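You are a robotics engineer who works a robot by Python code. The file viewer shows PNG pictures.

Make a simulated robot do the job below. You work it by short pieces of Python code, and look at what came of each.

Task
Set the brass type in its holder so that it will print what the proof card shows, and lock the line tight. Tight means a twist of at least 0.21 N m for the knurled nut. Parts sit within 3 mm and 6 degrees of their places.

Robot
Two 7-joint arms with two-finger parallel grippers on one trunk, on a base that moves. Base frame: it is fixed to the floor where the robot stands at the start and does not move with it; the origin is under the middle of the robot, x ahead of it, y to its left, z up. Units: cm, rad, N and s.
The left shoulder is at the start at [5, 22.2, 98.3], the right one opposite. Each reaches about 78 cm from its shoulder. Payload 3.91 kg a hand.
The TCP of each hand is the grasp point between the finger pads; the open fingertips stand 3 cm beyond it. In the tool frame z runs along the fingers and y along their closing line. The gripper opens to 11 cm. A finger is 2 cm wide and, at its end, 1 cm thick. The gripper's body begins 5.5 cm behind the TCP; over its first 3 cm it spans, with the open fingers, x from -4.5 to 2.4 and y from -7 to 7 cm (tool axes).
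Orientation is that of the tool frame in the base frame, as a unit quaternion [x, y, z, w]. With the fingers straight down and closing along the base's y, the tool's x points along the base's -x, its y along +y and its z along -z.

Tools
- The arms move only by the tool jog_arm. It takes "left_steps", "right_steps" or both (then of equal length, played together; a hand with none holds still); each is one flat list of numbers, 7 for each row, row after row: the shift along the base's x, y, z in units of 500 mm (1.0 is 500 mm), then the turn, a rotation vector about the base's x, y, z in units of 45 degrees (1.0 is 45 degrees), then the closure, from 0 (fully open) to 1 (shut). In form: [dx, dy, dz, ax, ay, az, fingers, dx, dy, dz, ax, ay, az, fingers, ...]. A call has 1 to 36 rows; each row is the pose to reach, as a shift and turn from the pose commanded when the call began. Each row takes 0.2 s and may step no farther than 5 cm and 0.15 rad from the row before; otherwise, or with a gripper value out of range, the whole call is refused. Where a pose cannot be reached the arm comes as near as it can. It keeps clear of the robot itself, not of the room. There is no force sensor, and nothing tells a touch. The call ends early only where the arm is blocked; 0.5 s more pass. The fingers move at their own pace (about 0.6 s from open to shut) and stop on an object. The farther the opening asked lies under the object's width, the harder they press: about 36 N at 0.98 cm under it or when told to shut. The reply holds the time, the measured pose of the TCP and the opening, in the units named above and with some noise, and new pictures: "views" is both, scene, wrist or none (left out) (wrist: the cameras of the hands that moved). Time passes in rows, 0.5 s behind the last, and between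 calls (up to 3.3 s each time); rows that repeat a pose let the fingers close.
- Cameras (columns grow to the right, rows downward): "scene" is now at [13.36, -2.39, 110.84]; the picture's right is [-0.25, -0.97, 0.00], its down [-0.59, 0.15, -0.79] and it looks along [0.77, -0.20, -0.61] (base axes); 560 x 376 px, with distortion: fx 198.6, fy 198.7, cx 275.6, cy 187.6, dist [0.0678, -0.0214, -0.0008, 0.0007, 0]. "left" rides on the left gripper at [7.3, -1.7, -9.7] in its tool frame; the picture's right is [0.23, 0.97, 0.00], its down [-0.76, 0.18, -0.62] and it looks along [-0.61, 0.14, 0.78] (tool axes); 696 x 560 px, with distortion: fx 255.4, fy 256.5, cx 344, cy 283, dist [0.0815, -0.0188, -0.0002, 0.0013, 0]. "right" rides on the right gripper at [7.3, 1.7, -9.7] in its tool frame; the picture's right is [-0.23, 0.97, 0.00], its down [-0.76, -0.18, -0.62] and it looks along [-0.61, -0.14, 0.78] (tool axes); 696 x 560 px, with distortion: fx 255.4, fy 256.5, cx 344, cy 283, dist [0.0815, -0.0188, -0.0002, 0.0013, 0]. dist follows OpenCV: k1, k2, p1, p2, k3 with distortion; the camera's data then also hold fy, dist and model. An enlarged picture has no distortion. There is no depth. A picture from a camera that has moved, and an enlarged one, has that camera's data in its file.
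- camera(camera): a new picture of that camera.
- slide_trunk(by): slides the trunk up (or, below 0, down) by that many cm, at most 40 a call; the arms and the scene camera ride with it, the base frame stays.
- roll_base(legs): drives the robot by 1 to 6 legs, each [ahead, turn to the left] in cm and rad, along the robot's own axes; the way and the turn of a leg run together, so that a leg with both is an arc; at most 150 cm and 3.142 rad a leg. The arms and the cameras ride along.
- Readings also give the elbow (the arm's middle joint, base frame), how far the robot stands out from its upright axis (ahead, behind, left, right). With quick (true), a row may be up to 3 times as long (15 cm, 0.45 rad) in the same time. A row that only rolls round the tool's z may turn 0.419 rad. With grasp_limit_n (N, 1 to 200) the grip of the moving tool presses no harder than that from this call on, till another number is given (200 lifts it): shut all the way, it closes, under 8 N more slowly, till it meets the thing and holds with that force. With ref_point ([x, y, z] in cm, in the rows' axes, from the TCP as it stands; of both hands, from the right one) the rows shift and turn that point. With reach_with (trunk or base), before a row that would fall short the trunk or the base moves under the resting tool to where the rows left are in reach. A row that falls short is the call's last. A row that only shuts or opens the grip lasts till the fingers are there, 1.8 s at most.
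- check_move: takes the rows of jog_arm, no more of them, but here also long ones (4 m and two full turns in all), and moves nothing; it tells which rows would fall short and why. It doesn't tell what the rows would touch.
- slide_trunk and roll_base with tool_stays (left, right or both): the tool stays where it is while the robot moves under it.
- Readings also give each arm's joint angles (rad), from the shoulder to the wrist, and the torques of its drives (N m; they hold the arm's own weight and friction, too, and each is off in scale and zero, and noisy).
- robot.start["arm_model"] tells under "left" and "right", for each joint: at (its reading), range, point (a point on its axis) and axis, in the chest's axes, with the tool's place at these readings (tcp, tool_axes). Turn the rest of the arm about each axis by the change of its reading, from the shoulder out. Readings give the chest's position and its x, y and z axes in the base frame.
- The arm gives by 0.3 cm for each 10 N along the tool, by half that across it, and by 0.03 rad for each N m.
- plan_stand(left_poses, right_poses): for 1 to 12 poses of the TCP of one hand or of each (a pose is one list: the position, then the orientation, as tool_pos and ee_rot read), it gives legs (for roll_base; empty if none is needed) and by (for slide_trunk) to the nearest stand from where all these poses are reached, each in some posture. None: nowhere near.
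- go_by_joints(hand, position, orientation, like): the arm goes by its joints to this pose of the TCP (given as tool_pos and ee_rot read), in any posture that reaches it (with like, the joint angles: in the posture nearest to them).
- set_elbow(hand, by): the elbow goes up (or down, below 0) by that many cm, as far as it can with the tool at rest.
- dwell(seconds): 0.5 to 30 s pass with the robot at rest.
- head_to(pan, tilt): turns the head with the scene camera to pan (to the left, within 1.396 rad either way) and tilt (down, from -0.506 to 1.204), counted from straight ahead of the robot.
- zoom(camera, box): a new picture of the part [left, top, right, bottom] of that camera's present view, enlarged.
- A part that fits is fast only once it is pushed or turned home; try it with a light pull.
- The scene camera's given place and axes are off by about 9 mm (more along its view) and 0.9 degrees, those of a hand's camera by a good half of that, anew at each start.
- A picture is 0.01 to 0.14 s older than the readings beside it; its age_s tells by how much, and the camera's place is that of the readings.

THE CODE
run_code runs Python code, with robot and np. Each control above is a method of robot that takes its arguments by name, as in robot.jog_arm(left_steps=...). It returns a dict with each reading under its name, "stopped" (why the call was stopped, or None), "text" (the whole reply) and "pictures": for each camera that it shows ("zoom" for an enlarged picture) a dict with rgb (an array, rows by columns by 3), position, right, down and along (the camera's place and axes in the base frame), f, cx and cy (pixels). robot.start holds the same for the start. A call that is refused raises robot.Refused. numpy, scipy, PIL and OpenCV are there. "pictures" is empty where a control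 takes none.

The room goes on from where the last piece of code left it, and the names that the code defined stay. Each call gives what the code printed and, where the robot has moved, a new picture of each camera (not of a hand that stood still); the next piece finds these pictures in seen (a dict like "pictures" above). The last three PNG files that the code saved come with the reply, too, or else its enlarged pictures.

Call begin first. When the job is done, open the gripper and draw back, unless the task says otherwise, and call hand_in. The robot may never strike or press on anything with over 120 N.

Request:
begin()

```text
The code runs in /workdir/runs/start0.
t: 0.0
left_tool_pos: [27.1, 6.98, 107.77]
left_ee_rot: [-0.002, 1.0, 0.0, 0.0]
left_gripper_width: 11.0
left_joint angles: [2.101, 0.412, -1.117, 1.822, -0.862, 2.011, -1.445]
left_joint torques: [10.1, -0.34, 4.83, -2.65, 0.06, -0.07, 0.06]
left_elbow: [28.76, 32.61, 113.41]
right_tool_pos: [37.21, -15.74, 102.14]
right_ee_rot: [0.001, 1.0, 0.0, -0.001]
right_gripper_width: 10.99
right_joint angles: [1.963, 0.684, -1.279, 1.78, -1.121, 2.011, -1.897]
right_joint torques: [10.73, -0.79, 4.42, -1.41, -0.02, 0.1, -0.04]
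right_elbow: [27.21, -39.67, 108.32]
trunk travel left (down, up): [-22.5, 25.7]
robot x, y, heading: [0.13, 0.05, -0.002]
stands out: [41.6, 29.3, 39.0, 46.3]
chest position: [0.07, -0.12, 98.2]
chest axes: [[1.0, 0.0, 0.0], [0.0, 1.0, 0.0], [0.0, 0.0, 1.0]]
head pan, tilt: [-0.25, 0.658]
at 0 s; pictures: scene, right, left
```

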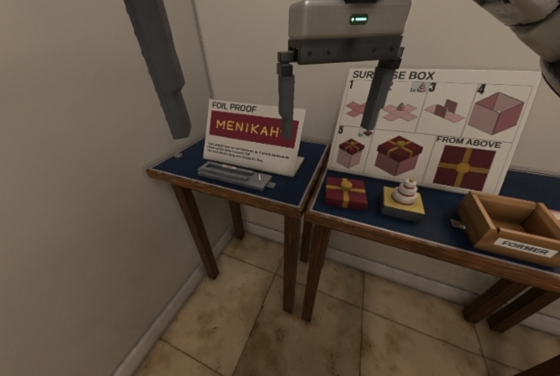

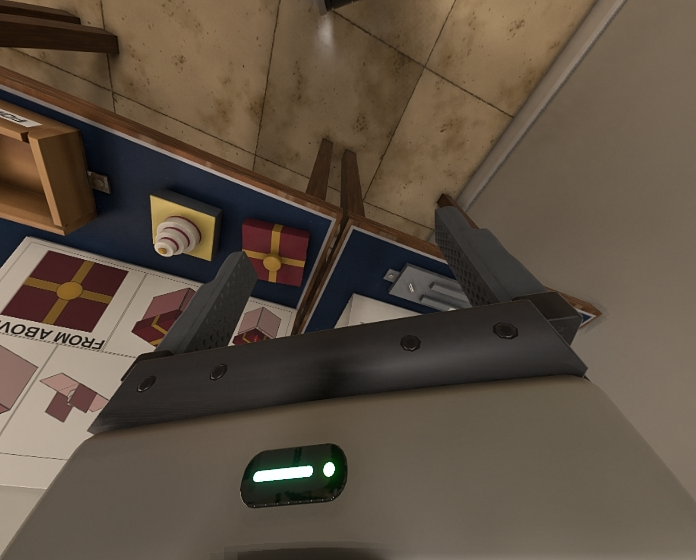

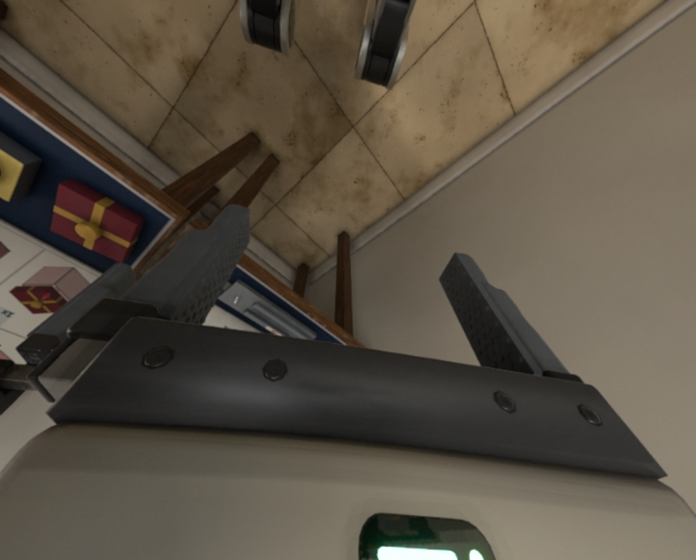

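```python
r=robot.zoom(camera="scene", box=[170,90,330,210])
print(r['text'])
print(robot.start.keys())
print(robot.start['arm_model'])
for k,v in robot.start['pictures'].items():
    print(k,{a:b for a,b in v.items() if a!='rgb'})
```

```text
3.17 times; it has an f, cx and cy of its own
dict_keys(['stopped', 'text', 't', 'left_tool_pos', 'left_ee_rot', 'left_gripper_width', 'left_joint angles', 'left_joint torques', 'left_elbow', 'right_tool_pos', 'right_ee_rot', 'right_gripper_width', 'right_joint angles', 'right_joint torques', 'right_elbow', 'trunk travel left (down, up)', 'robot x, y, heading', 'stands out', 'chest position', 'chest axes', 'head pan, tilt', 'pictures', 'arm_model'])
{'left': {'at': [2.1019, 0.4119, -1.11753, 1.82177, -0.86184, 2.00992, -1.44548], 'range': [[-1.15192, 2.96706], [-0.40143, 2.56563], [-2.56563, 2.56563], [0.03491, 2.51327], [-2.86234, 2.86234], [-2.00713, 2.00713], [-3.00197, 3.00197]], 'point': [[5.0, 15.78, 0.0], [5.0, 22.22, 0.0], [12.05, 25.8, 4.14], [28.69, 32.49, 14.93], [29.25, 24.59, 20.04], [27.09, 7.01, 28.41], [27.09, 7.0, 22.91]], 'axis': [[0.0, -1.0, 0.0], [-0.5064, 0.0, 0.8623], [-0.7901, -0.4004, -0.4641], [0.6065, -0.4013, -0.6864], [0.1104, 0.8974, -0.4271], [0.9925, -0.1221, -0.0001], [0.0004, 0.0021, 1.0]], 'slides': [False, False, False, False, False, False, False], 'tcp': [27.08, 6.97, 9.41], 'tool_axes': [[-1.0, -0.0029, 0.0004], [-0.0029, 1.0, -0.0021], [-0.0004, -0.0021, -1.0]]}, 'right': {'at': [1.96402, 0.68504, -1.27863, 1.78041, -1.12015, 2.00992, -1.89682], 'range': [[-1.15192, 2.96706], [-0.40143, 2.56563], [-2.56563, 2.56563], [0.03491, 2.51327], [-2.86234, 2.86234], [-2.00713, 2.00713], [-3.00197, 3.00197]], 'point': [[5.0, -15.78, 0.0], [5.0, -22.22, 0.0], [11.39, -27.87, 2.65], [27.19, -39.57, 9.83],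 [31.45, -32.6, 14.54], [37.14, -15.82, 22.87], [37.14, -15.81, 17.37]], 'axis': [[0.0, -1.0, 0.0], [0.3832, 0.0, -0.9237], [0.7153, -0.6327, 0.2967], [-0.5352, -0.223, 0.8148], [0.2906, 0.857, 0.4255], [-0.9471, 0.321, 0.0003], [-0.0002, 0.0004, -1.0]], 'slides': [False, False, False, False, False, False, False], 'tcp': [37.14, -15.81, 3.87], 'tool_axes': [[-1.0, 0.0008, 0.0002], [0.0008, 1.0, 0.0004], [-0.0002, 0.0004, -1.0]]}}
scene {'position': array([ 13.36,  -2.39, 110.84]), 'right': array([-0.2471, -0.969 ,  0.    ]), 'down': array([-0.5926,  0.1511, -0.7912]), 'along': array([ 0.7667, -0.1955, -0.6115]), 'f': 198.6, 'cx': 275.6, 'cy': 187.6, 'fy': 198.7, 'dist': array([ 0.0678, -0.0214, -0.0008,  0.0007,  0.    ]), 'model': 'radial', 'age_s': 0.025}
right {'position': array([ 29.95, -14.13, 111.96]), 'right': array([ 0.2288,  0.9735, -0.001 ]), 'down': array([ 0.7609, -0.1782,  0.624 ]), 'along': array([ 0.6072, -0.1436, -0.7815]), 'f': 255.4, 'cx': 344.0, 'cy': 283.0, 'fy': 256.5, 'dist': array([ 0.0815, -0.0188, -0.0002,  0.0013,  0.    ]), 'model': 'radial', 'age_s': 0.047}
left {'position': array([ 19.79,   5.25, 117.51]), 'right': array([-0.2302,  0.9731, -0.001 ]), 'down': array([0.7616, 0.1808, 0.6222]), 'along': array([ 0.6057,  0.1426, -0.7828]), 'f': 255.4, 'cx': 344.0, 'cy': 283.0, 'fy': 256.5, 'dist': array([ 0.0815, -0.0188, -0.0002,  0.0013,  0.    ]), 'model': 'radial', 'age_s': 0.03}
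at 0 s; pictures: 002_zoom.png
```

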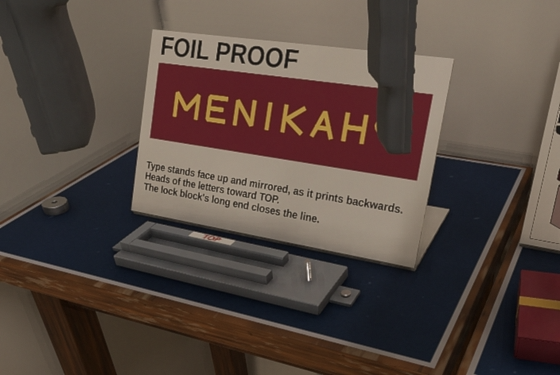

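```python
from PIL import Image
import cv2
ims=[]
for p,t in [(1.3,0.55),(0.5,0.55),(-0.7,0.55),(-1.39,0.55)]:
    r=robot.head_to(pan=p,tilt=t)
    ims.append(r['pictures']['scene']['rgb'])
im=np.vstack([np.hstack(ims[:2]),np.hstack(ims[2:])])
Image.fromarray(im).save('pan.png')
print(r['text'])
```

```text
t: 6.9
left_tool_pos: [27.1, 6.98, 107.77]
left_ee_rot: [-0.002, 1.0, 0.0, 0.0]
left_gripper_width: 11.0
left_joint angles: [2.101, 0.412, -1.117, 1.822, -0.862, 2.011, -1.445]
left_joint torques: [10.08, -0.23, 4.73, -2.65, 0.07, -0.08, 0.04]
left_elbow: [28.76, 32.61, 113.41]
right_tool_pos: [37.21, -15.74, 102.14]
right_ee_rot: [0.001, 1.0, 0.0, -0.001]
right_gripper_width: 10.99
right_joint angles: [1.963, 0.684, -1.279, 1.78, -1.121, 2.011, -1.897]
right_joint torques: [10.71, -0.68, 4.39, -1.42, -0.01, 0.1, -0.02]
right_elbow: [27.21, -39.67, 108.32]
trunk travel left (down, up): [-22.5, 25.7]
robot x, y, heading: [0.13, 0.05, -0.002]
stands out: [41.6, 29.3, 39.0, 46.3]
chest position: [0.07, -0.12, 98.2]
chest axes: [[1.0, 0.0, 0.0], [0.0, 1.0, 0.0], [0.0, 0.0, 1.0]]
head pan, tilt: [-1.389, 0.552]
at 7 s; pictures: scene, pan.png
```

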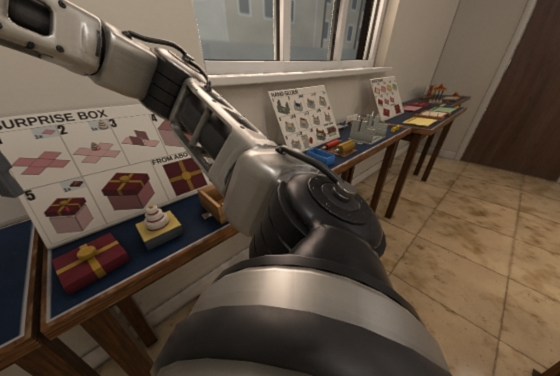

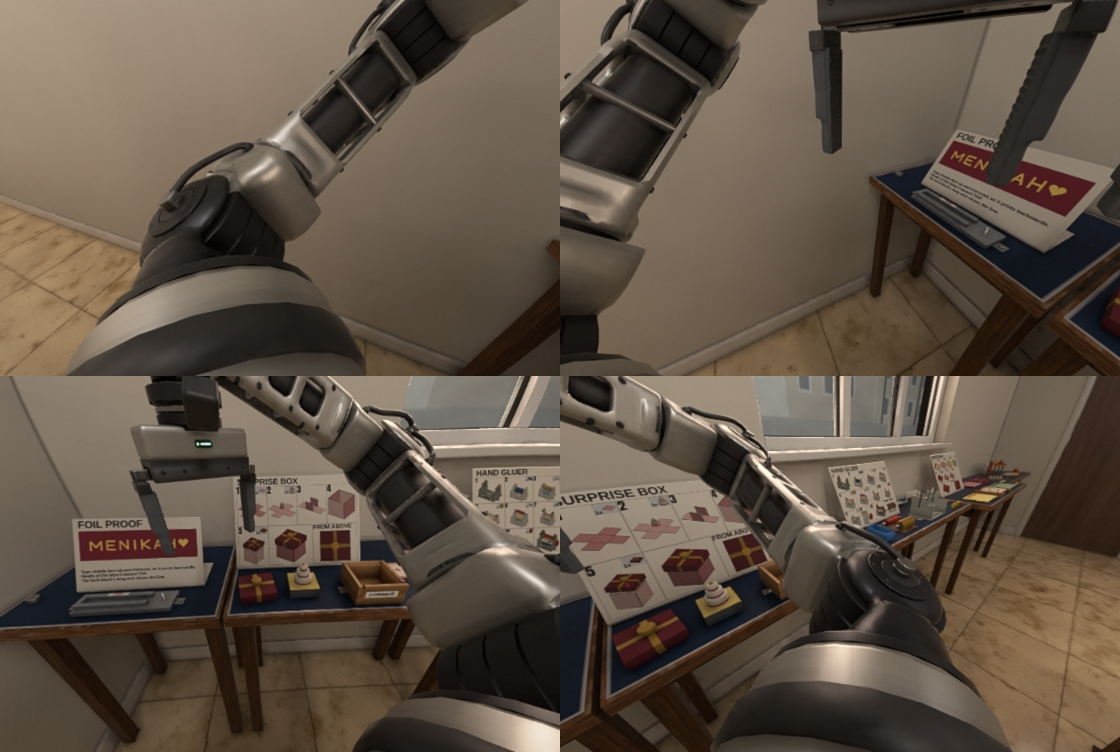

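```python
r=robot.zoom(camera="scene", box=[280,70,480,200]); Image.fromarray(r['pictures']['zoom']['rgb']).save('a.png')
r=robot.head_to(pan=0.05,tilt=0.55)
r=robot.zoom(camera="scene", box=[200,110,420,260]); Image.fromarray(r['pictures']['zoom']['rgb']).save('b.png')
print({a:b for a,b in r['pictures']['zoom'].items() if a!='rgb'})
```

```text
{'position': array([ 14.05,   0.51, 111.9 ]), 'right': array([ 0.0507, -0.9987,  0.    ]), 'down': array([-0.5232, -0.0266, -0.8518]), 'along': array([ 0.8507,  0.0432, -0.5239]), 'f': 503.0, 'cx': 197.2, 'cy': 193.7, 'age_s': 0.051}
at 9 s; pictures: scene, a.png, b.png
```

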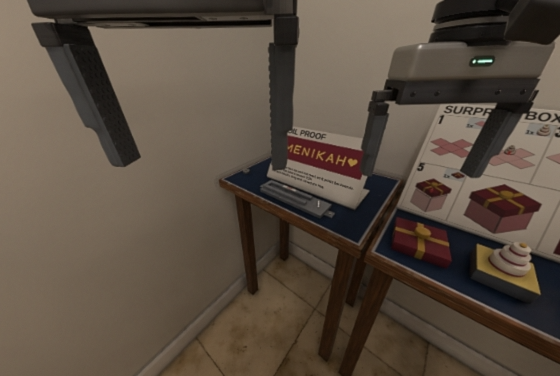

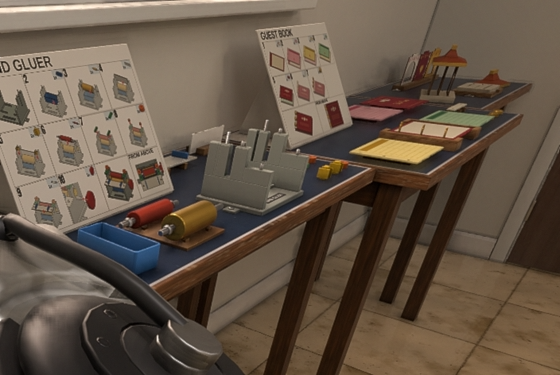

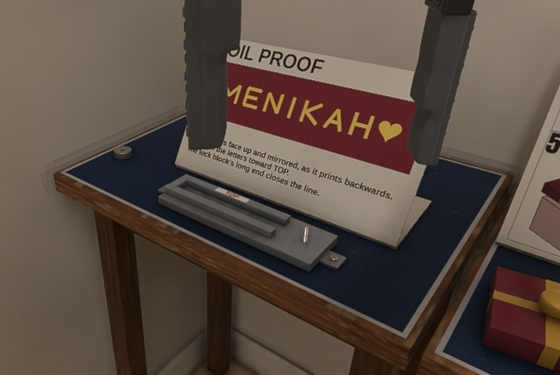

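```python
from scipy.spatial.transform import Rotation as Rot
def ray(p,u,v):
    if 'dist' in p and p.get('dist') is not None:
        K=np.array([[p['f'],0,p['cx']],[0,p.get('fy',p['f']),p['cy']],[0,0,1.]])
        x,y=cv2.undistortPointsIter(np.array([[[u,v]]],float),K,np.array(p['dist'],float),None,None,(3,100,1e-9))[0,0]
    else:
        x=(u-p['cx'])/p['f']; y=(v-p['cy'])/p.get('fy',p['f'])
    d=p['right']*x+p['down']*y+p['along']
    return np.array(p['position'],float), d/np.linalg.norm(d)
def onz(p,u,v,z):
    o,d=ray(p,u,v); return o+d*(z-o[2])/d[2]
def proj(p,P):
    P=np.atleast_2d(np.array(P,float))-p['position']
    M=np.array([p['right'],p['down'],p['along']])
    c=np.linalg.solve(M.T,P.T).T
    K=np.array([[p['f'],0,p['cx']],[0,p.get('fy',p['f']),p['cy']],[0,0,1.]])
    D=np.array(p['dist'],float) if p.get('dist') is not None else np.zeros(5)
    return cv2.projectPoints(c,np.zeros(3),np.zeros(3),K,D)[0][:,0]
def tri(obs):
    A=np.zeros((3,3));b=np.zeros(3);R=[]
    for p,u,v in obs:
        o,d=ray(p,u,v); M=np.eye(3)-np.outer(d,d); A+=M;b+=M@o;R.append((o,M))
    X=np.linalg.solve(A,b)
    return X,[round(float(np.linalg.norm(M@(X-o))),2) for o,M in R]
np.set_printoptions(precision=3,suppress=True,linewidth=150)
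s=seen['scene']; s0=robot.start['pictures']['scene']
for uv in [(150,368),(200,325),(272,258),(253,292),(325,358),(284,258)]:
    print(uv,onz(s,*uv,0))
R0=robot.start['pictures']['right'];L0=robot.start['pictures']['left']
print(tri([(s0,302,209),(R0,347,218),(s,361,248)]))
print(tri([(s0,146,170),(R0,601,313),(s,220,181)]))
print(tri([(s0,272,184),(R0,391,276),(s,332,213)]))
```

```text
(150, 368) [46.452 55.797  0.   ]
(200, 325) [63.149 40.803  0.   ]
(272, 258) [104.509   7.562   0.   ]
(253, 292) [80.697 16.923  0.   ]
(325, 358) [ 53.225 -19.324   0.   ]
(284, 258) [104.932  -0.575   0.   ]
(array([ 45.714, -17.121,  77.161]), [0.14, 0.35, 0.45])
(array([74.985, 23.505, 76.532]), [0.03, 0.03, 0.02])
(array([ 56.78 , -12.432,  77.872]), [0.16, 0.0, 0.16])
at 9 s; pictures: none, as the robot has not moved
```

```python
r=robot.head_to(pan=-1.39,tilt=0.8); Image.fromarray(r['pictures']['scene']['rgb']).save('a.png')
r=robot.roll_base(legs=[[0,-0.65]])
print(r['text'])
r=robot.head_to(pan=-1.39,tilt=0.45)
```

```text
t: 13.0
left_tool_pos: [25.93, -10.27, 107.73]
left_ee_rot: [0.309, 0.951, -0.001, 0.0]
left_gripper_width: 11.0
left_joint angles: [2.101, 0.412, -1.117, 1.822, -0.862, 2.011, -1.445]
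left_joint torques: [9.74, 0.17, 4.8, -2.26, 0.08, -0.09, 0.06]
left_elbow: [42.18, 9.57, 113.44]
right_tool_pos: [20.64, -34.75, 102.1]
right_ee_rot: [0.31, 0.951, 0.0, 0.0]
right_gripper_width: 10.99
right_joint angles: [1.963, 0.686, -1.278, 1.78, -1.121, 2.011, -1.897]
right_joint torques: [10.57, -1.17, 4.34, -1.59, -0.02, 0.15, -0.01]
right_elbow: [-1.38, -48.27, 108.03]
trunk travel left (down, up): [-22.5, 25.7]
robot x, y, heading: [-0.09, 0.14, -0.631]
stands out: [41.6, 29.3, 39.0, 46.3]
chest position: [0.08, -0.11, 98.2]
chest axes: [[0.8071, -0.5904, 0.0], [0.5904, 0.8071, -0.0001], [0.0, 0.0001, 1.0]]
head pan, tilt: [-1.389, 0.798]
at 14 s; pictures: scene, right, left, a.png
```

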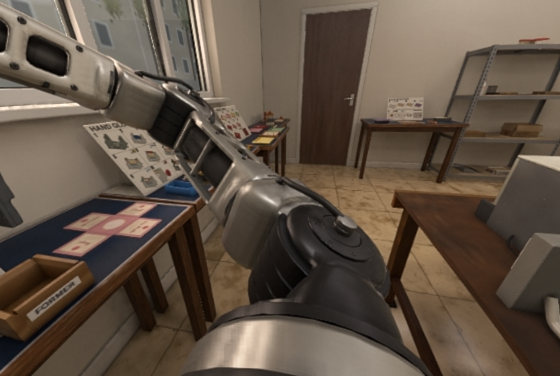

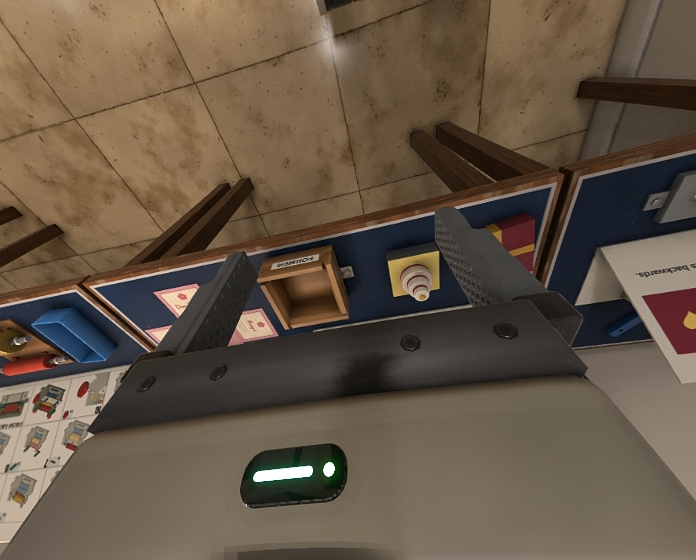

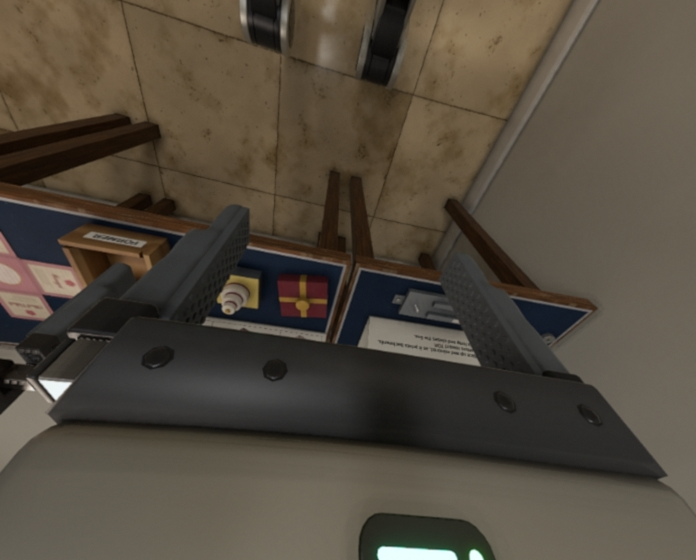

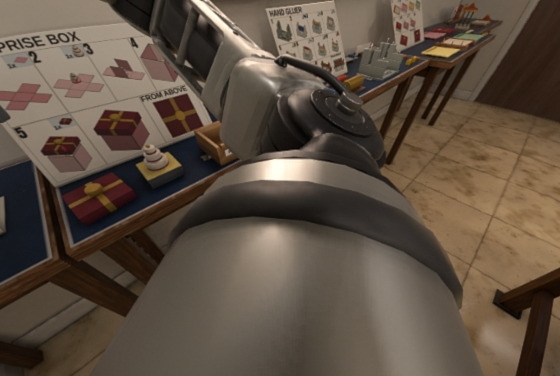

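```python
r=robot.zoom(camera="right", box=[560,240,696,380]); Image.fromarray(r['pictures']['zoom']['rgb']).save('a.png')
r=robot.zoom(camera="scene", box=[350,80,560,200]); Image.fromarray(r['pictures']['zoom']['rgb']).save('b.png')
s=seen['scene']
for uv in [(396,192),(435,260),(495,374),(490,196)]:
    print(uv,onz(s,*uv,77))
print(onz(s,392,305,0))
```

```text
(396, 192) [-74.024 -54.634  77.   ]
(435, 260) [-50.056 -27.771  77.   ]
(495, 374) [-35.099 -11.791  77.   ]
(490, 196) [-100.908  -38.085   77.   ]
[-95.563 -52.144   0.   ]
at 14 s; pictures: a.png, b.png
```

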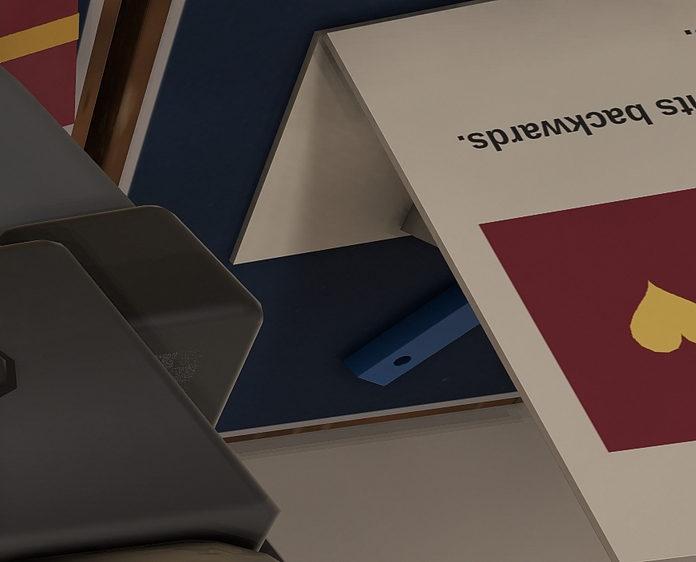

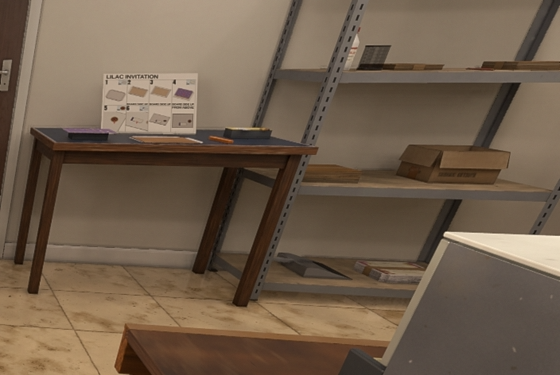

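```python
TH=-0.628
Rz=lambda a: Rot.from_rotvec([0,0,a])
RT=Rz(TH)
def W(p): return RT.apply(np.array(p,float))   # table->base
def T(p): return RT.inv().apply(np.array(p,float))
last={}
def upd(r):
    global last
    last.update({k:v for k,v in r.items() if k!='pictures'})
    if r.get('stopped'): print('STOPPED',r['stopped'])
    return r
def pose(h): return np.array(last[h+'_tool_pos'],float), Rot.from_quat(last[h+'_ee_rot'])
DOWN=Rot.from_quat([0,1,0,0])
def ori(yaw=0,pitch=0,roll=0):
    # yaw about z in table frame (deg); pitch about hand's closing axis (+ = fingers point forward); roll
    return RT*Rz(np.radians(yaw))*Rot.from_rotvec([0,-np.radians(pitch),0])*Rot.from_rotvec([np.radians(roll),0,0])*DOWN
grip={'left':0.0,'right':0.0}
r=upd(robot.head_to(pan=0.55,tilt=0.55))
s=r['pictures']['scene']
z=robot.zoom(camera='scene',box=[180,100,400,260])['pictures']['zoom']
for uv in [(348,260),(598,302)]:
    print(T(onz(seen['left'],*uv,77)))
for uv in [(268,52),(380,86)]:
    print('wheel',T(onz(seen['left'],*uv,10)),T(onz(seen['left'],*uv,0)))
Image.fromarray(z['rgb']).save('a.png')
```

```text
[45.639 11.826 77.   ]
[44.234 63.132 77.   ]
wheel [ 21.473 -18.63   10.   ] [ 21.626 -20.849   0.   ]
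wheel [21.076 17.044 10.   ] [21.192 18.145  0.   ]
at 17 s; pictures: scene, a.png
```

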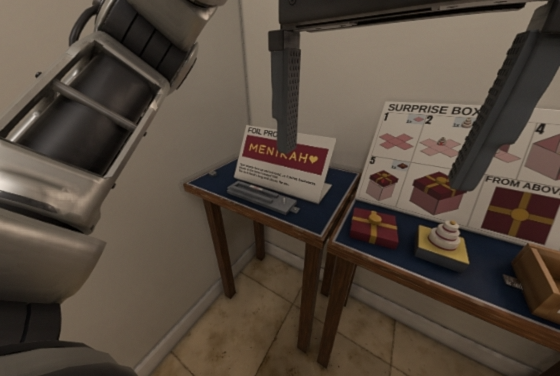

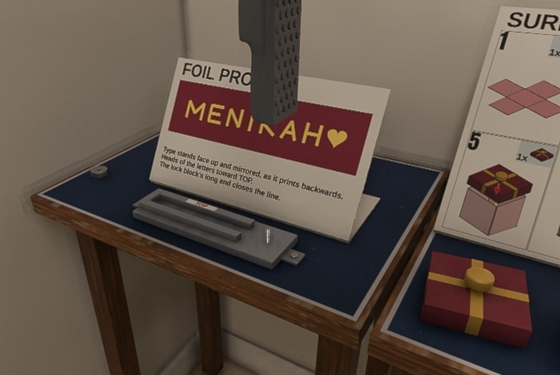

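```python
Rr=seen['right']
print('card BR',[T(x) if i==0 else x for i,x in enumerate(tri([(z,348,241),(Rr,599,246)]))])
print('card TR',[T(x) if i==0 else x for i,x in enumerate(tri([(z,389,90),(Rr,687,383)]))])
for n,uv in dict(BL=(150,180),BR=(348,241),foot=(380,197),backR=(445,170),nut=(98,173),stud=(268,243),holderFL=(132,217),holderFR=(272,268)).items():
    print(n,T(onz(z,*uv,77)))
def mkrows(p0,R0,wps,g,step=3.0,rstep=0.11):
    rows=[];pc,Rc=p0,R0
    for (p,R) in wps:
        p=np.array(p,float); rv=(R*Rc.inv()).as_rotvec()
        n=max(1,int(np.ceil(max(np.linalg.norm(p-pc)/step,np.linalg.norm(rv)/rstep)-1e-9)))
        for i in range(1,n+1):
            pi=pc+(p-pc)*i/n; Ri=Rot.from_rotvec(rv*i/n)*Rc
            rows.append(list((pi-p0)/50)+list((Ri*R0.inv()).as_rotvec()/(np.pi/4))+[g])
        pc,Rc=p,R
    return rows
def flat(rows): return [float(x) for r in rows for x in r]
def chk(h,wps):
    p0,R0=pose(h)
    rows=[list((W(p)-p0)/50)+list((R*R0.inv()).as_rotvec()/(np.pi/4))+[grip[h]] for p,R in wps]
    return robot.check_move(**{h+'_steps':flat(rows)})['text']
def st(h):
    p,R=pose(h); e=(RT.inv()*R*DOWN.inv()).as_euler('ZYX',degrees=True)
    print(h,'T',T(p),'ypr',e*[1,-1,1],'w',last[h+'_gripper_width'],'elbow',T(last[h+'_elbow']),'q',last[h+'_joint angles'])
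def go(h,wps,g=None,step=3.0,rstep=0.11,views=None,hold=0,**kw):
    if g is not None: grip[h]=g
    p0,R0=pose(h)
    rows=mkrows(p0,R0,[(W(p),R) for p,R in wps],grip[h],step,rstep)
    rows+= [rows[-1]]*hold
    assert len(rows)<=36,len(rows)
    if views: kw['views']=views
    r=upd(robot.jog_arm(**{h+'_steps':flat(rows)},**kw)); st(h)
    return r
r=upd(robot.slide_trunk(by=12)); st('left');st('right')
print(chk('left',[([45,25,118],ori()),([62,35,112],ori()),([68,35,112],ori(0,0)),([72,35,112],ori(0,0))]))
```

```text
card BR [array([60.516, 19.317, 76.102]), [0.71, 0.71]]
card TR [array([70.161, 19.824, 93.175]), [0.45, 0.45]]
BL [59.643 51.568 77.   ]
BR [60.352 19.5   77.   ]
foot [73.103 19.496 77.   ]
backR [86.91  13.255 77.   ]
nut [57.117 60.2   77.   ]
stud [54.744 27.894 77.   ]
holderFL [50.348 46.599 77.   ]
holderFR [50.697 25.097 77.   ]
left T [ 27.038   6.878 119.65 ] ypr [-0.018 -0.109 -0.035] w 11.0 elbow [ 29.014  32.682 125.39 ] q [2.101, 0.414, -1.119, 1.824, -0.862, 2.009, -1.445]
right T [ 37.219 -16.081 114.04 ] ypr [-0.272 -0.     0.   ] w 10.99 elbow [ 27.064 -39.692 120.11 ] q [1.963, 0.688, -1.281, 1.782, -1.121, 2.009, -1.897]
left hand would fall short: row 2, 3, 4 (row 2: joint 6, 7 at its end (1 is at the shoulder); short by 6.1 cm and 0.0 rad; no clear posture reaches the last pose from here; it does with the base 20.0 cm ahead and 0.0 to the left; with reach_with the robot looks for a place from which the rows are in reach)
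at 19 s; pictures: scene, right, left
```

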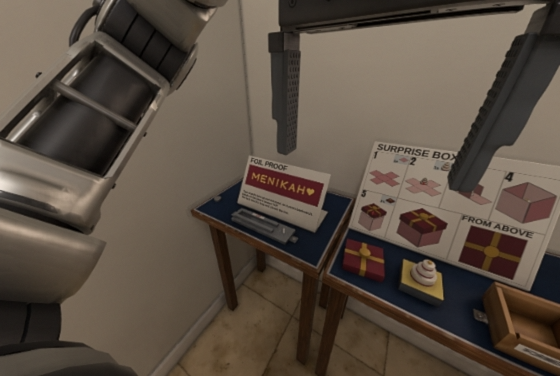

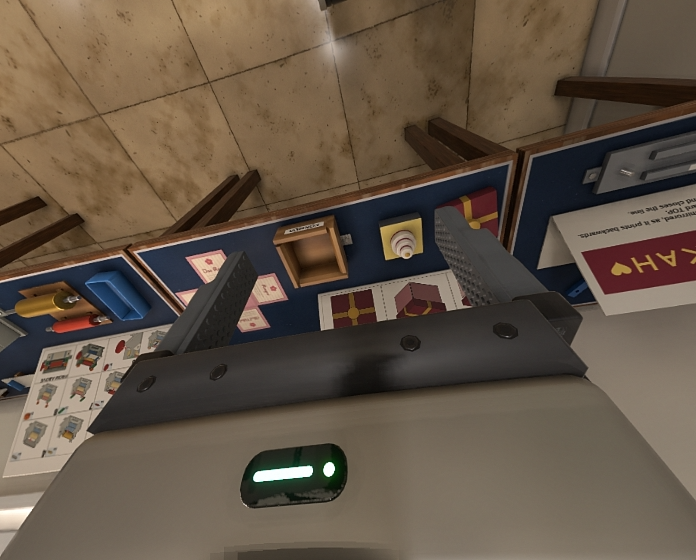

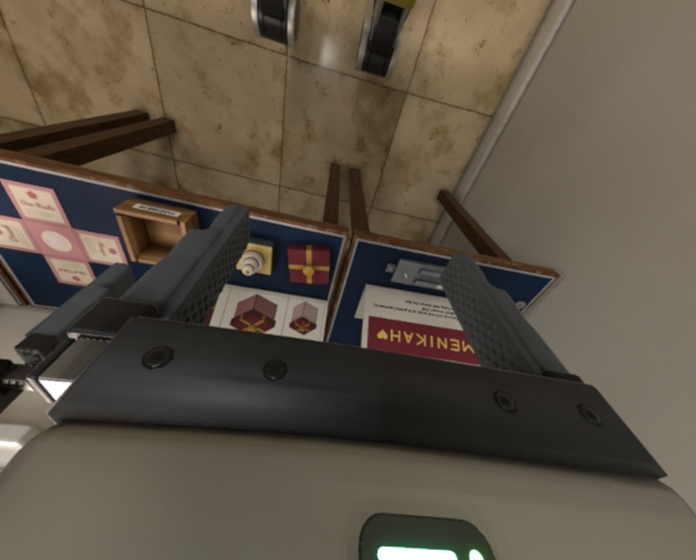

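```python
Lp=seen['left']
for uv in [(470,195),(490,118),(543,3)]:
    print(T(onz(Lp,*uv,0)))
r=upd(robot.roll_base(legs=[[0,1.0],[13,0],[0,-1.0]]))
x,y,hd=r['robot x, y, heading']; print(T([x,y,0]),hd)
```

```text
[51.247 76.379  0.   ]
[21.238 67.187  0.   ]
[-10.192  65.382   0.   ]
[ 6.767 10.832  0.   ] -0.632
at 25 s; pictures: scene, right, left
```

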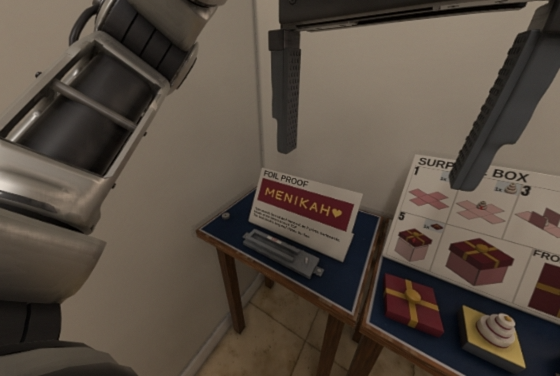

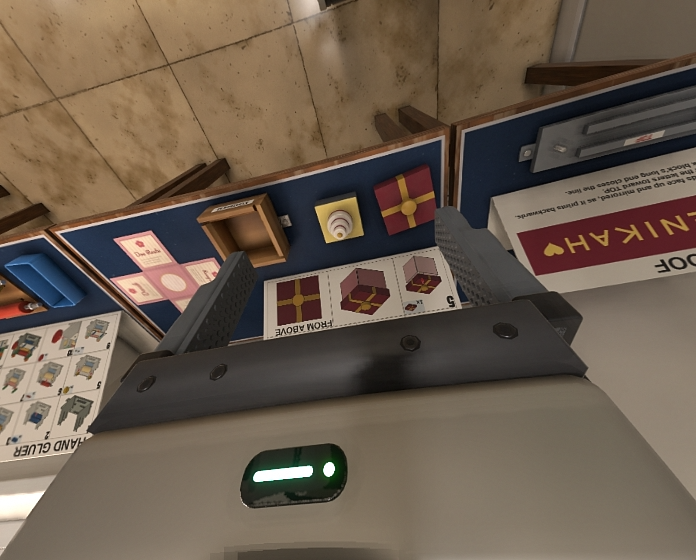

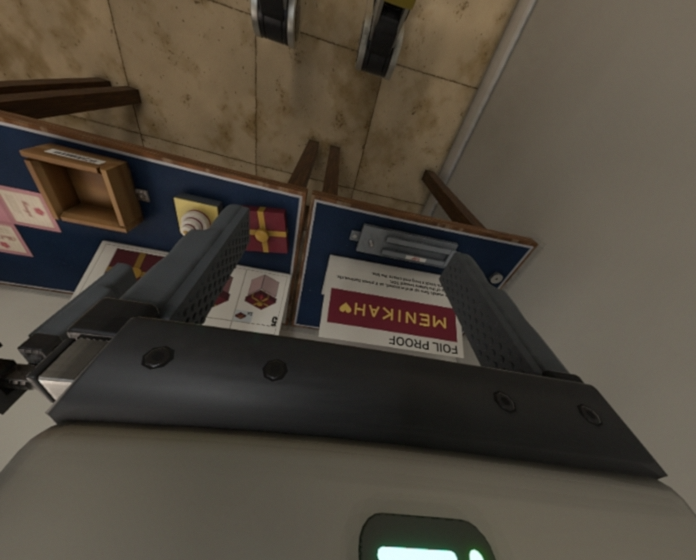

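```python
r=upd(robot.roll_base(legs=[[10,0]]))
x,y,hd=r['robot x, y, heading']; print(T([x,y,0]),hd); st('left'); st('right')
for tgt in [([72,35,112],ori()),([76,35,110],ori()),([76,35,108],ori(0,15)),([72,35,108],ori(0,0))]:
    print(chk('left',[([55,28,116],ori()),tgt]))
```

```text
[16.402 11.229  0.   ] -0.63
left T [ 43.993  18.026 119.67 ] ypr [ 0.09  -0.218 -0.071] w 11.0 elbow [ 45.564  43.759 125.16 ] q [2.103, 0.412, -1.117, 1.822, -0.86, 2.011, -1.445]
right T [ 53.971  -4.771 114.11 ] ypr [-0.018 -0.109 -0.035] w 10.99 elbow [ 44.003 -28.692 120.07 ] q [1.963, 0.684, -1.278, 1.78, -1.121, 2.009, -1.895]
every row is in reach
every row is in reach
every row is in reach
every row is in reach
at 26 s; pictures: scene, right, left
```

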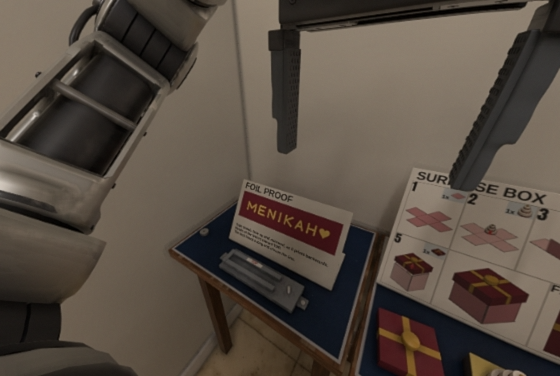

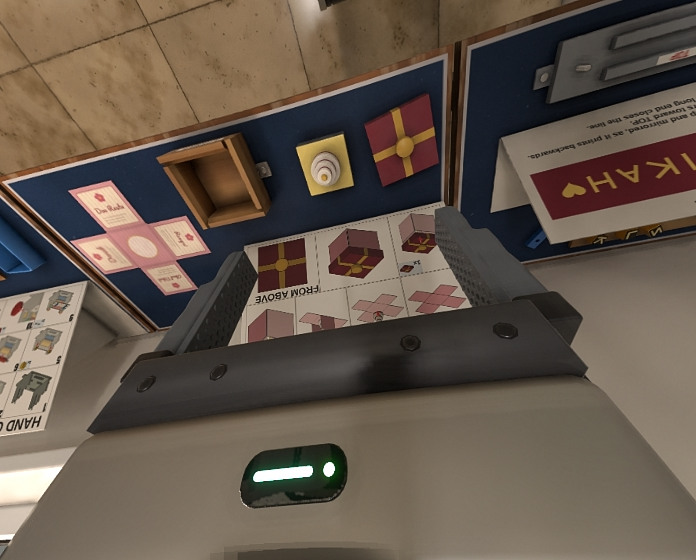

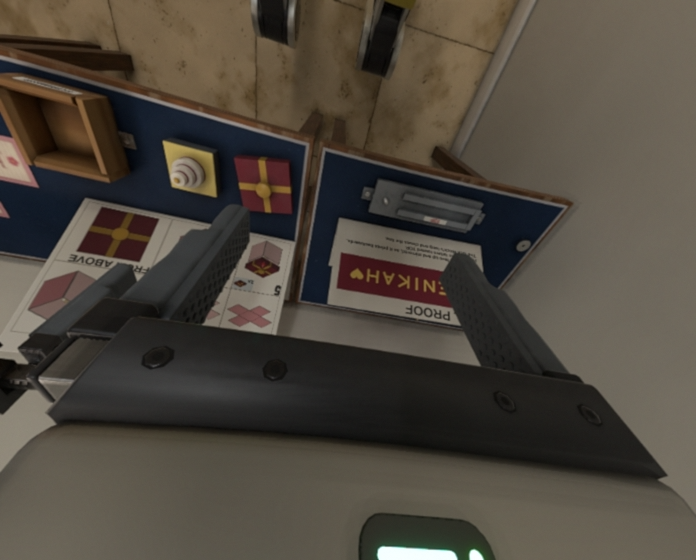

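```python
r=go('left',[([58,30,116],ori())])
if T(last['left_elbow'])[1]<53:
    r=go('left',[([76,35,109],ori())])
```

```text
left T [ 57.746  30.027 115.89 ] ypr [ 0.091  0.144 -0.074] w 11.0 elbow [ 40.179  50.971 125.96 ] q [2.292, 0.705, -1.738, 1.606, -1.011, 1.85, -2.206]
left T [ 76.218  35.035 109.24 ] ypr [ 0.091 -0.074 -0.144] w 11.0 elbow [ 48.651  40.749 120.75 ] q [1.962, 0.314, -1.827, 0.595, -1.253, 1.805, -2.871]
at 31 s; pictures: scene, left
```

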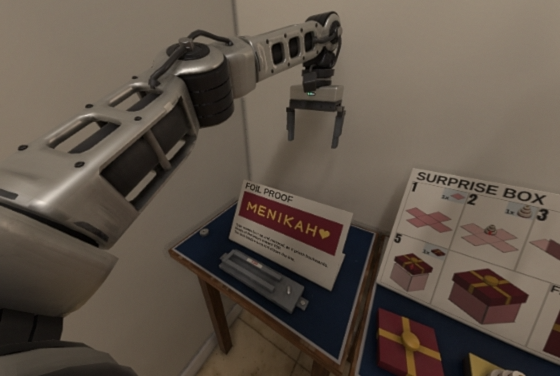

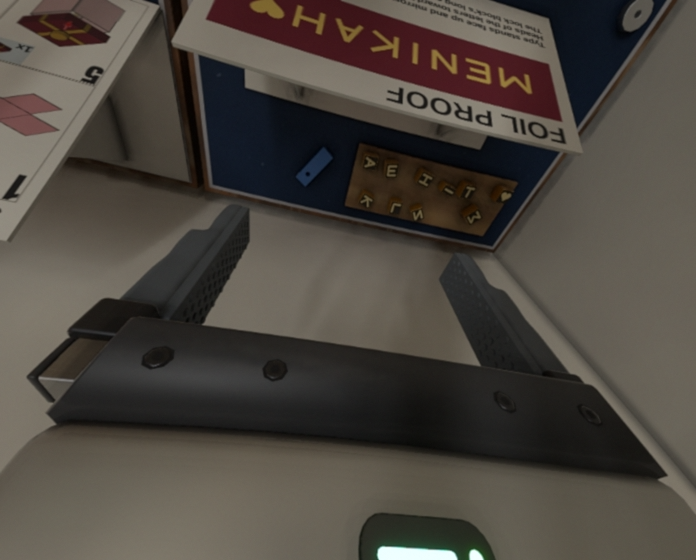

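```python
V={}
def Z(cam,box,name=None,fn=None):
    p=robot.zoom(camera=cam,box=[int(b) for b in box])['pictures']['zoom']
    if name: V[name]=p
    if fn: Image.fromarray(p['rgb']).save(fn)
    return p
V['A']=seen['left']
p=Z('left',[335,120,525,260],'A1','a.png')
p=Z('left',[270,120,370,200],'A2','b.png')
for uv in [(360,143),(517,182),(482,237),(345,206),(207,189),(497,251),(325,148),(304,186),(246,88),(481,148)]:
    print(uv,T(onz(V['A'],*uv,77)))
```

```text
(360, 143) [75.935 37.377 77.   ]
(517, 182) [75.945 62.531 77.   ]
(482, 237) [85.538 62.769 77.   ]
(345, 206) [85.351 37.406 77.   ]
(207, 189) [87.935 15.433 77.   ]
(497, 251) [87.565 67.025 77.   ]
(325, 148) [77.703 32.579 77.   ]
(304, 186) [83.717 30.275 77.   ]
(246, 88) [73.585 21.636 77.   ]
(481, 148) [72.861 54.541 77.   ]
at 31 s; pictures: a.png, b.png
```

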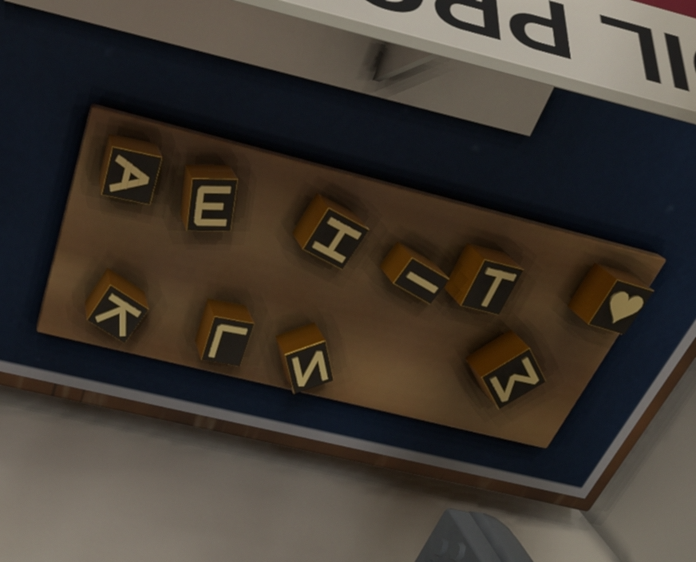

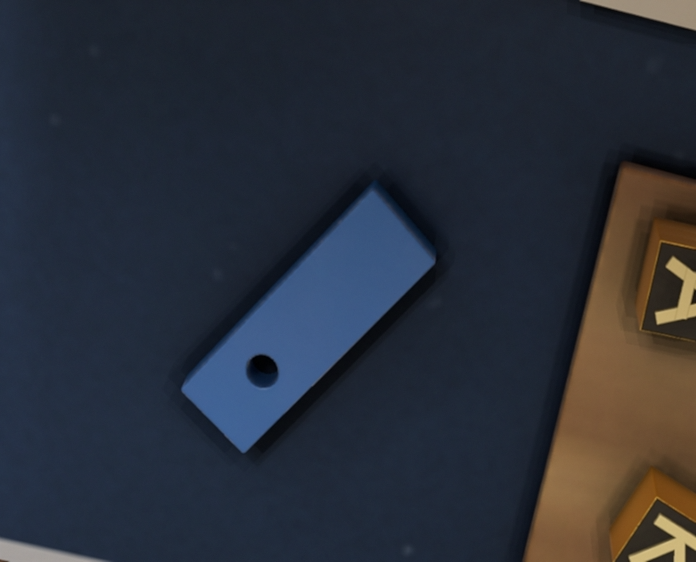

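```python
V['S1']=seen['scene']
p=Z('scene',[250,5,400,155],'Sh','a.png')
def planeXY(obs):
    A=[];b=[]
    for p,u,v in obs:
        o,d=ray(p,u,v); o=T(o); d=T(d); n=np.array([-d[1],d[0]]); n/=np.linalg.norm(n); A.append(n); b.append(n@o[:2])
    x=np.linalg.lstsq(np.array(A),np.array(b),rcond=None)[0]; return x,np.array(A)@x-b
p=Z('left',[460,220,696,480],'Lc','b.png')
p=Z('scene',[160,100,400,376],'St','c.png')
```

```text
at 31 s; pictures: a.png, b.png, c.png
```

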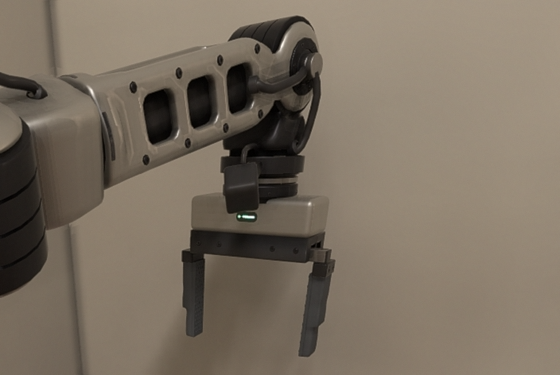

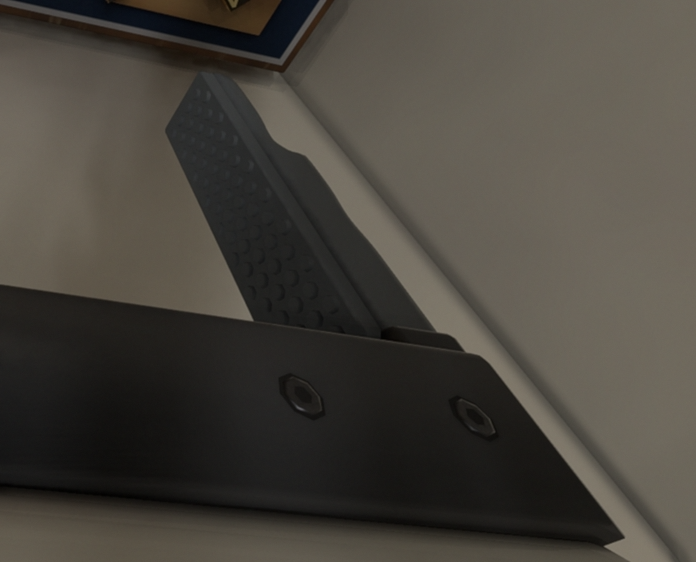

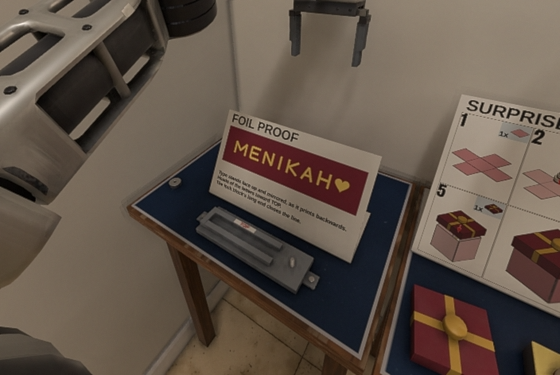

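```python
print(planeXY([(V['Lc'],285,80),(V['Lc'],685,560),(V['Sh'],68,230),(V['Sh'],83,374)]))
POSE={}
def boxfor(p,pts,m=6,asp=696/560):
    uv=proj(p,[W(q) for q in pts]); lo=uv.min(0)-m; hi=uv.max(0)+m
    c=(lo+hi)/2; w=max(hi[0]-lo[0],(hi[1]-lo[1])*asp); h=w/asp
    H,Wd=p['rgb'].shape[:2]
    return [max(0,c[0]-w/2),max(0,c[1]-h/2),min(Wd,c[0]+w/2),min(H,c[1]+h/2)]
def snap(name,h='left'):
    r=robot.camera(camera=h); V[name]=r['pictures'][h]; return V[name]
r=go('left',[([74,42,104],ori(45)),([77,45,102],ori(90))])
p=snap('B')
board=[[75,37,78],[75,63,78],[86,63,78],[86,37,78]]
Z('left',boxfor(p,board),'B1','a.png')
print(r['text'])
```

```text
(array([87.244, 64.992]), array([ 0.057, -0.051, -0.261,  0.256]))
left T [ 77.057  44.875 101.91 ] ypr [89.983  0.05  -0.154] w 11.0 elbow [ 48.625  45.006 117.63 ] q [1.869, 0.463, -1.963, 0.565, -1.215, 1.662, -1.504]
t: 34.3
left_tool_pos: [88.72, -8.96, 101.91]
left_ee_rot: [-0.454, 0.891, -0.001, 0.001]
left_gripper_width: 11.0
left_joint angles: [1.869, 0.463, -1.963, 0.565, -1.215, 1.662, -1.504]
left_joint torques: [17.0, -1.44, 3.62, -1.15, -0.01, -0.18, 0.05]
left_elbow: [65.79, 7.85, 117.63]
right_tool_pos: [40.87, -35.57, 114.14]
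right_ee_rot: [0.309, 0.951, 0.0, -0.001]
right_gripper_width: 10.99
right_joint angles: [1.965, 0.682, -1.278, 1.777, -1.119, 2.012, -1.897]
right_joint torques: [10.59, -0.55, 4.37, -1.35, -0.01, 0.1, -0.03]
right_elbow: [19.15, -48.9, 119.84]
left joints allow a turn about the tool's z of: [1.396, -4.538]
trunk travel left (down, up): [-34.5, 13.7]
robot x, y, heading: [19.91, -0.58, -0.63]
stands out: [67.2, 29.3, 40.4, 46.3]
chest position: [20.17, -0.84, 110.23]
chest axes: [[0.8093, -0.5873, 0.0001], [0.5873, 0.8093, -0.0001], [0.0, 0.0002, 1.0]]
head pan, tilt: [0.552, 0.55]
at 34 s; pictures: scene, left, a.png
```

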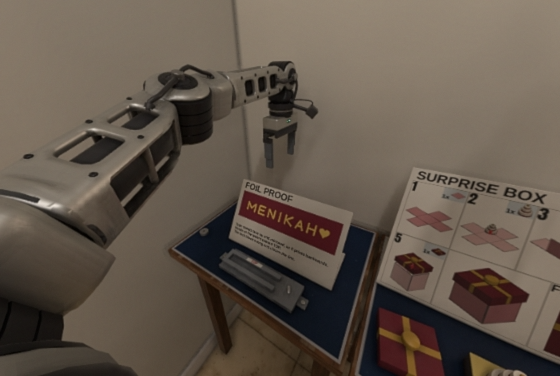

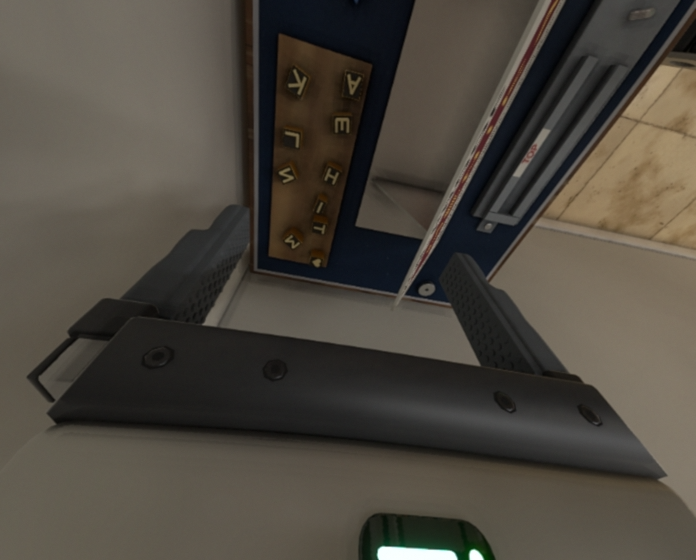

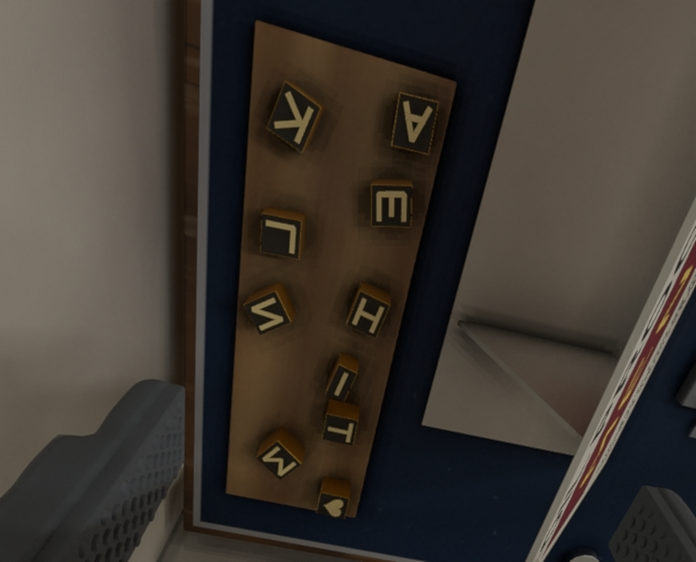

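```python
r=go('left',[([73,47,103],ori(90)),([72,48,103],ori(179))])
p=snap('C'); Image.fromarray(p['rgb']).save('c.png')
Z('left',boxfor(p,board),'C1','a.png')
r=go('left',[([73,45,103],ori(225)),([76,45,102],ori(270))])
p=snap('D')
Z('left',boxfor(p,board),'D1','b.png')
```

```text
left T [ 71.867  48.126 103.05 ] ypr [179.257   0.037   0.254] w 11.0 elbow [ 43.367  51.346 120.27 ] q [2.058, 0.71, -2.121, 0.979, -1.147, 1.6, 0.159]
left T [ 75.931  44.91  102.08 ] ypr [-90.171   0.204  -0.104] w 11.0 elbow [ 47.12   45.853 119.34 ] q [1.965, 0.492, -2.183, 0.689, -1.031, 1.592, 1.662]
at 42 s; pictures: scene, left, c.png, a.png, b.png
```

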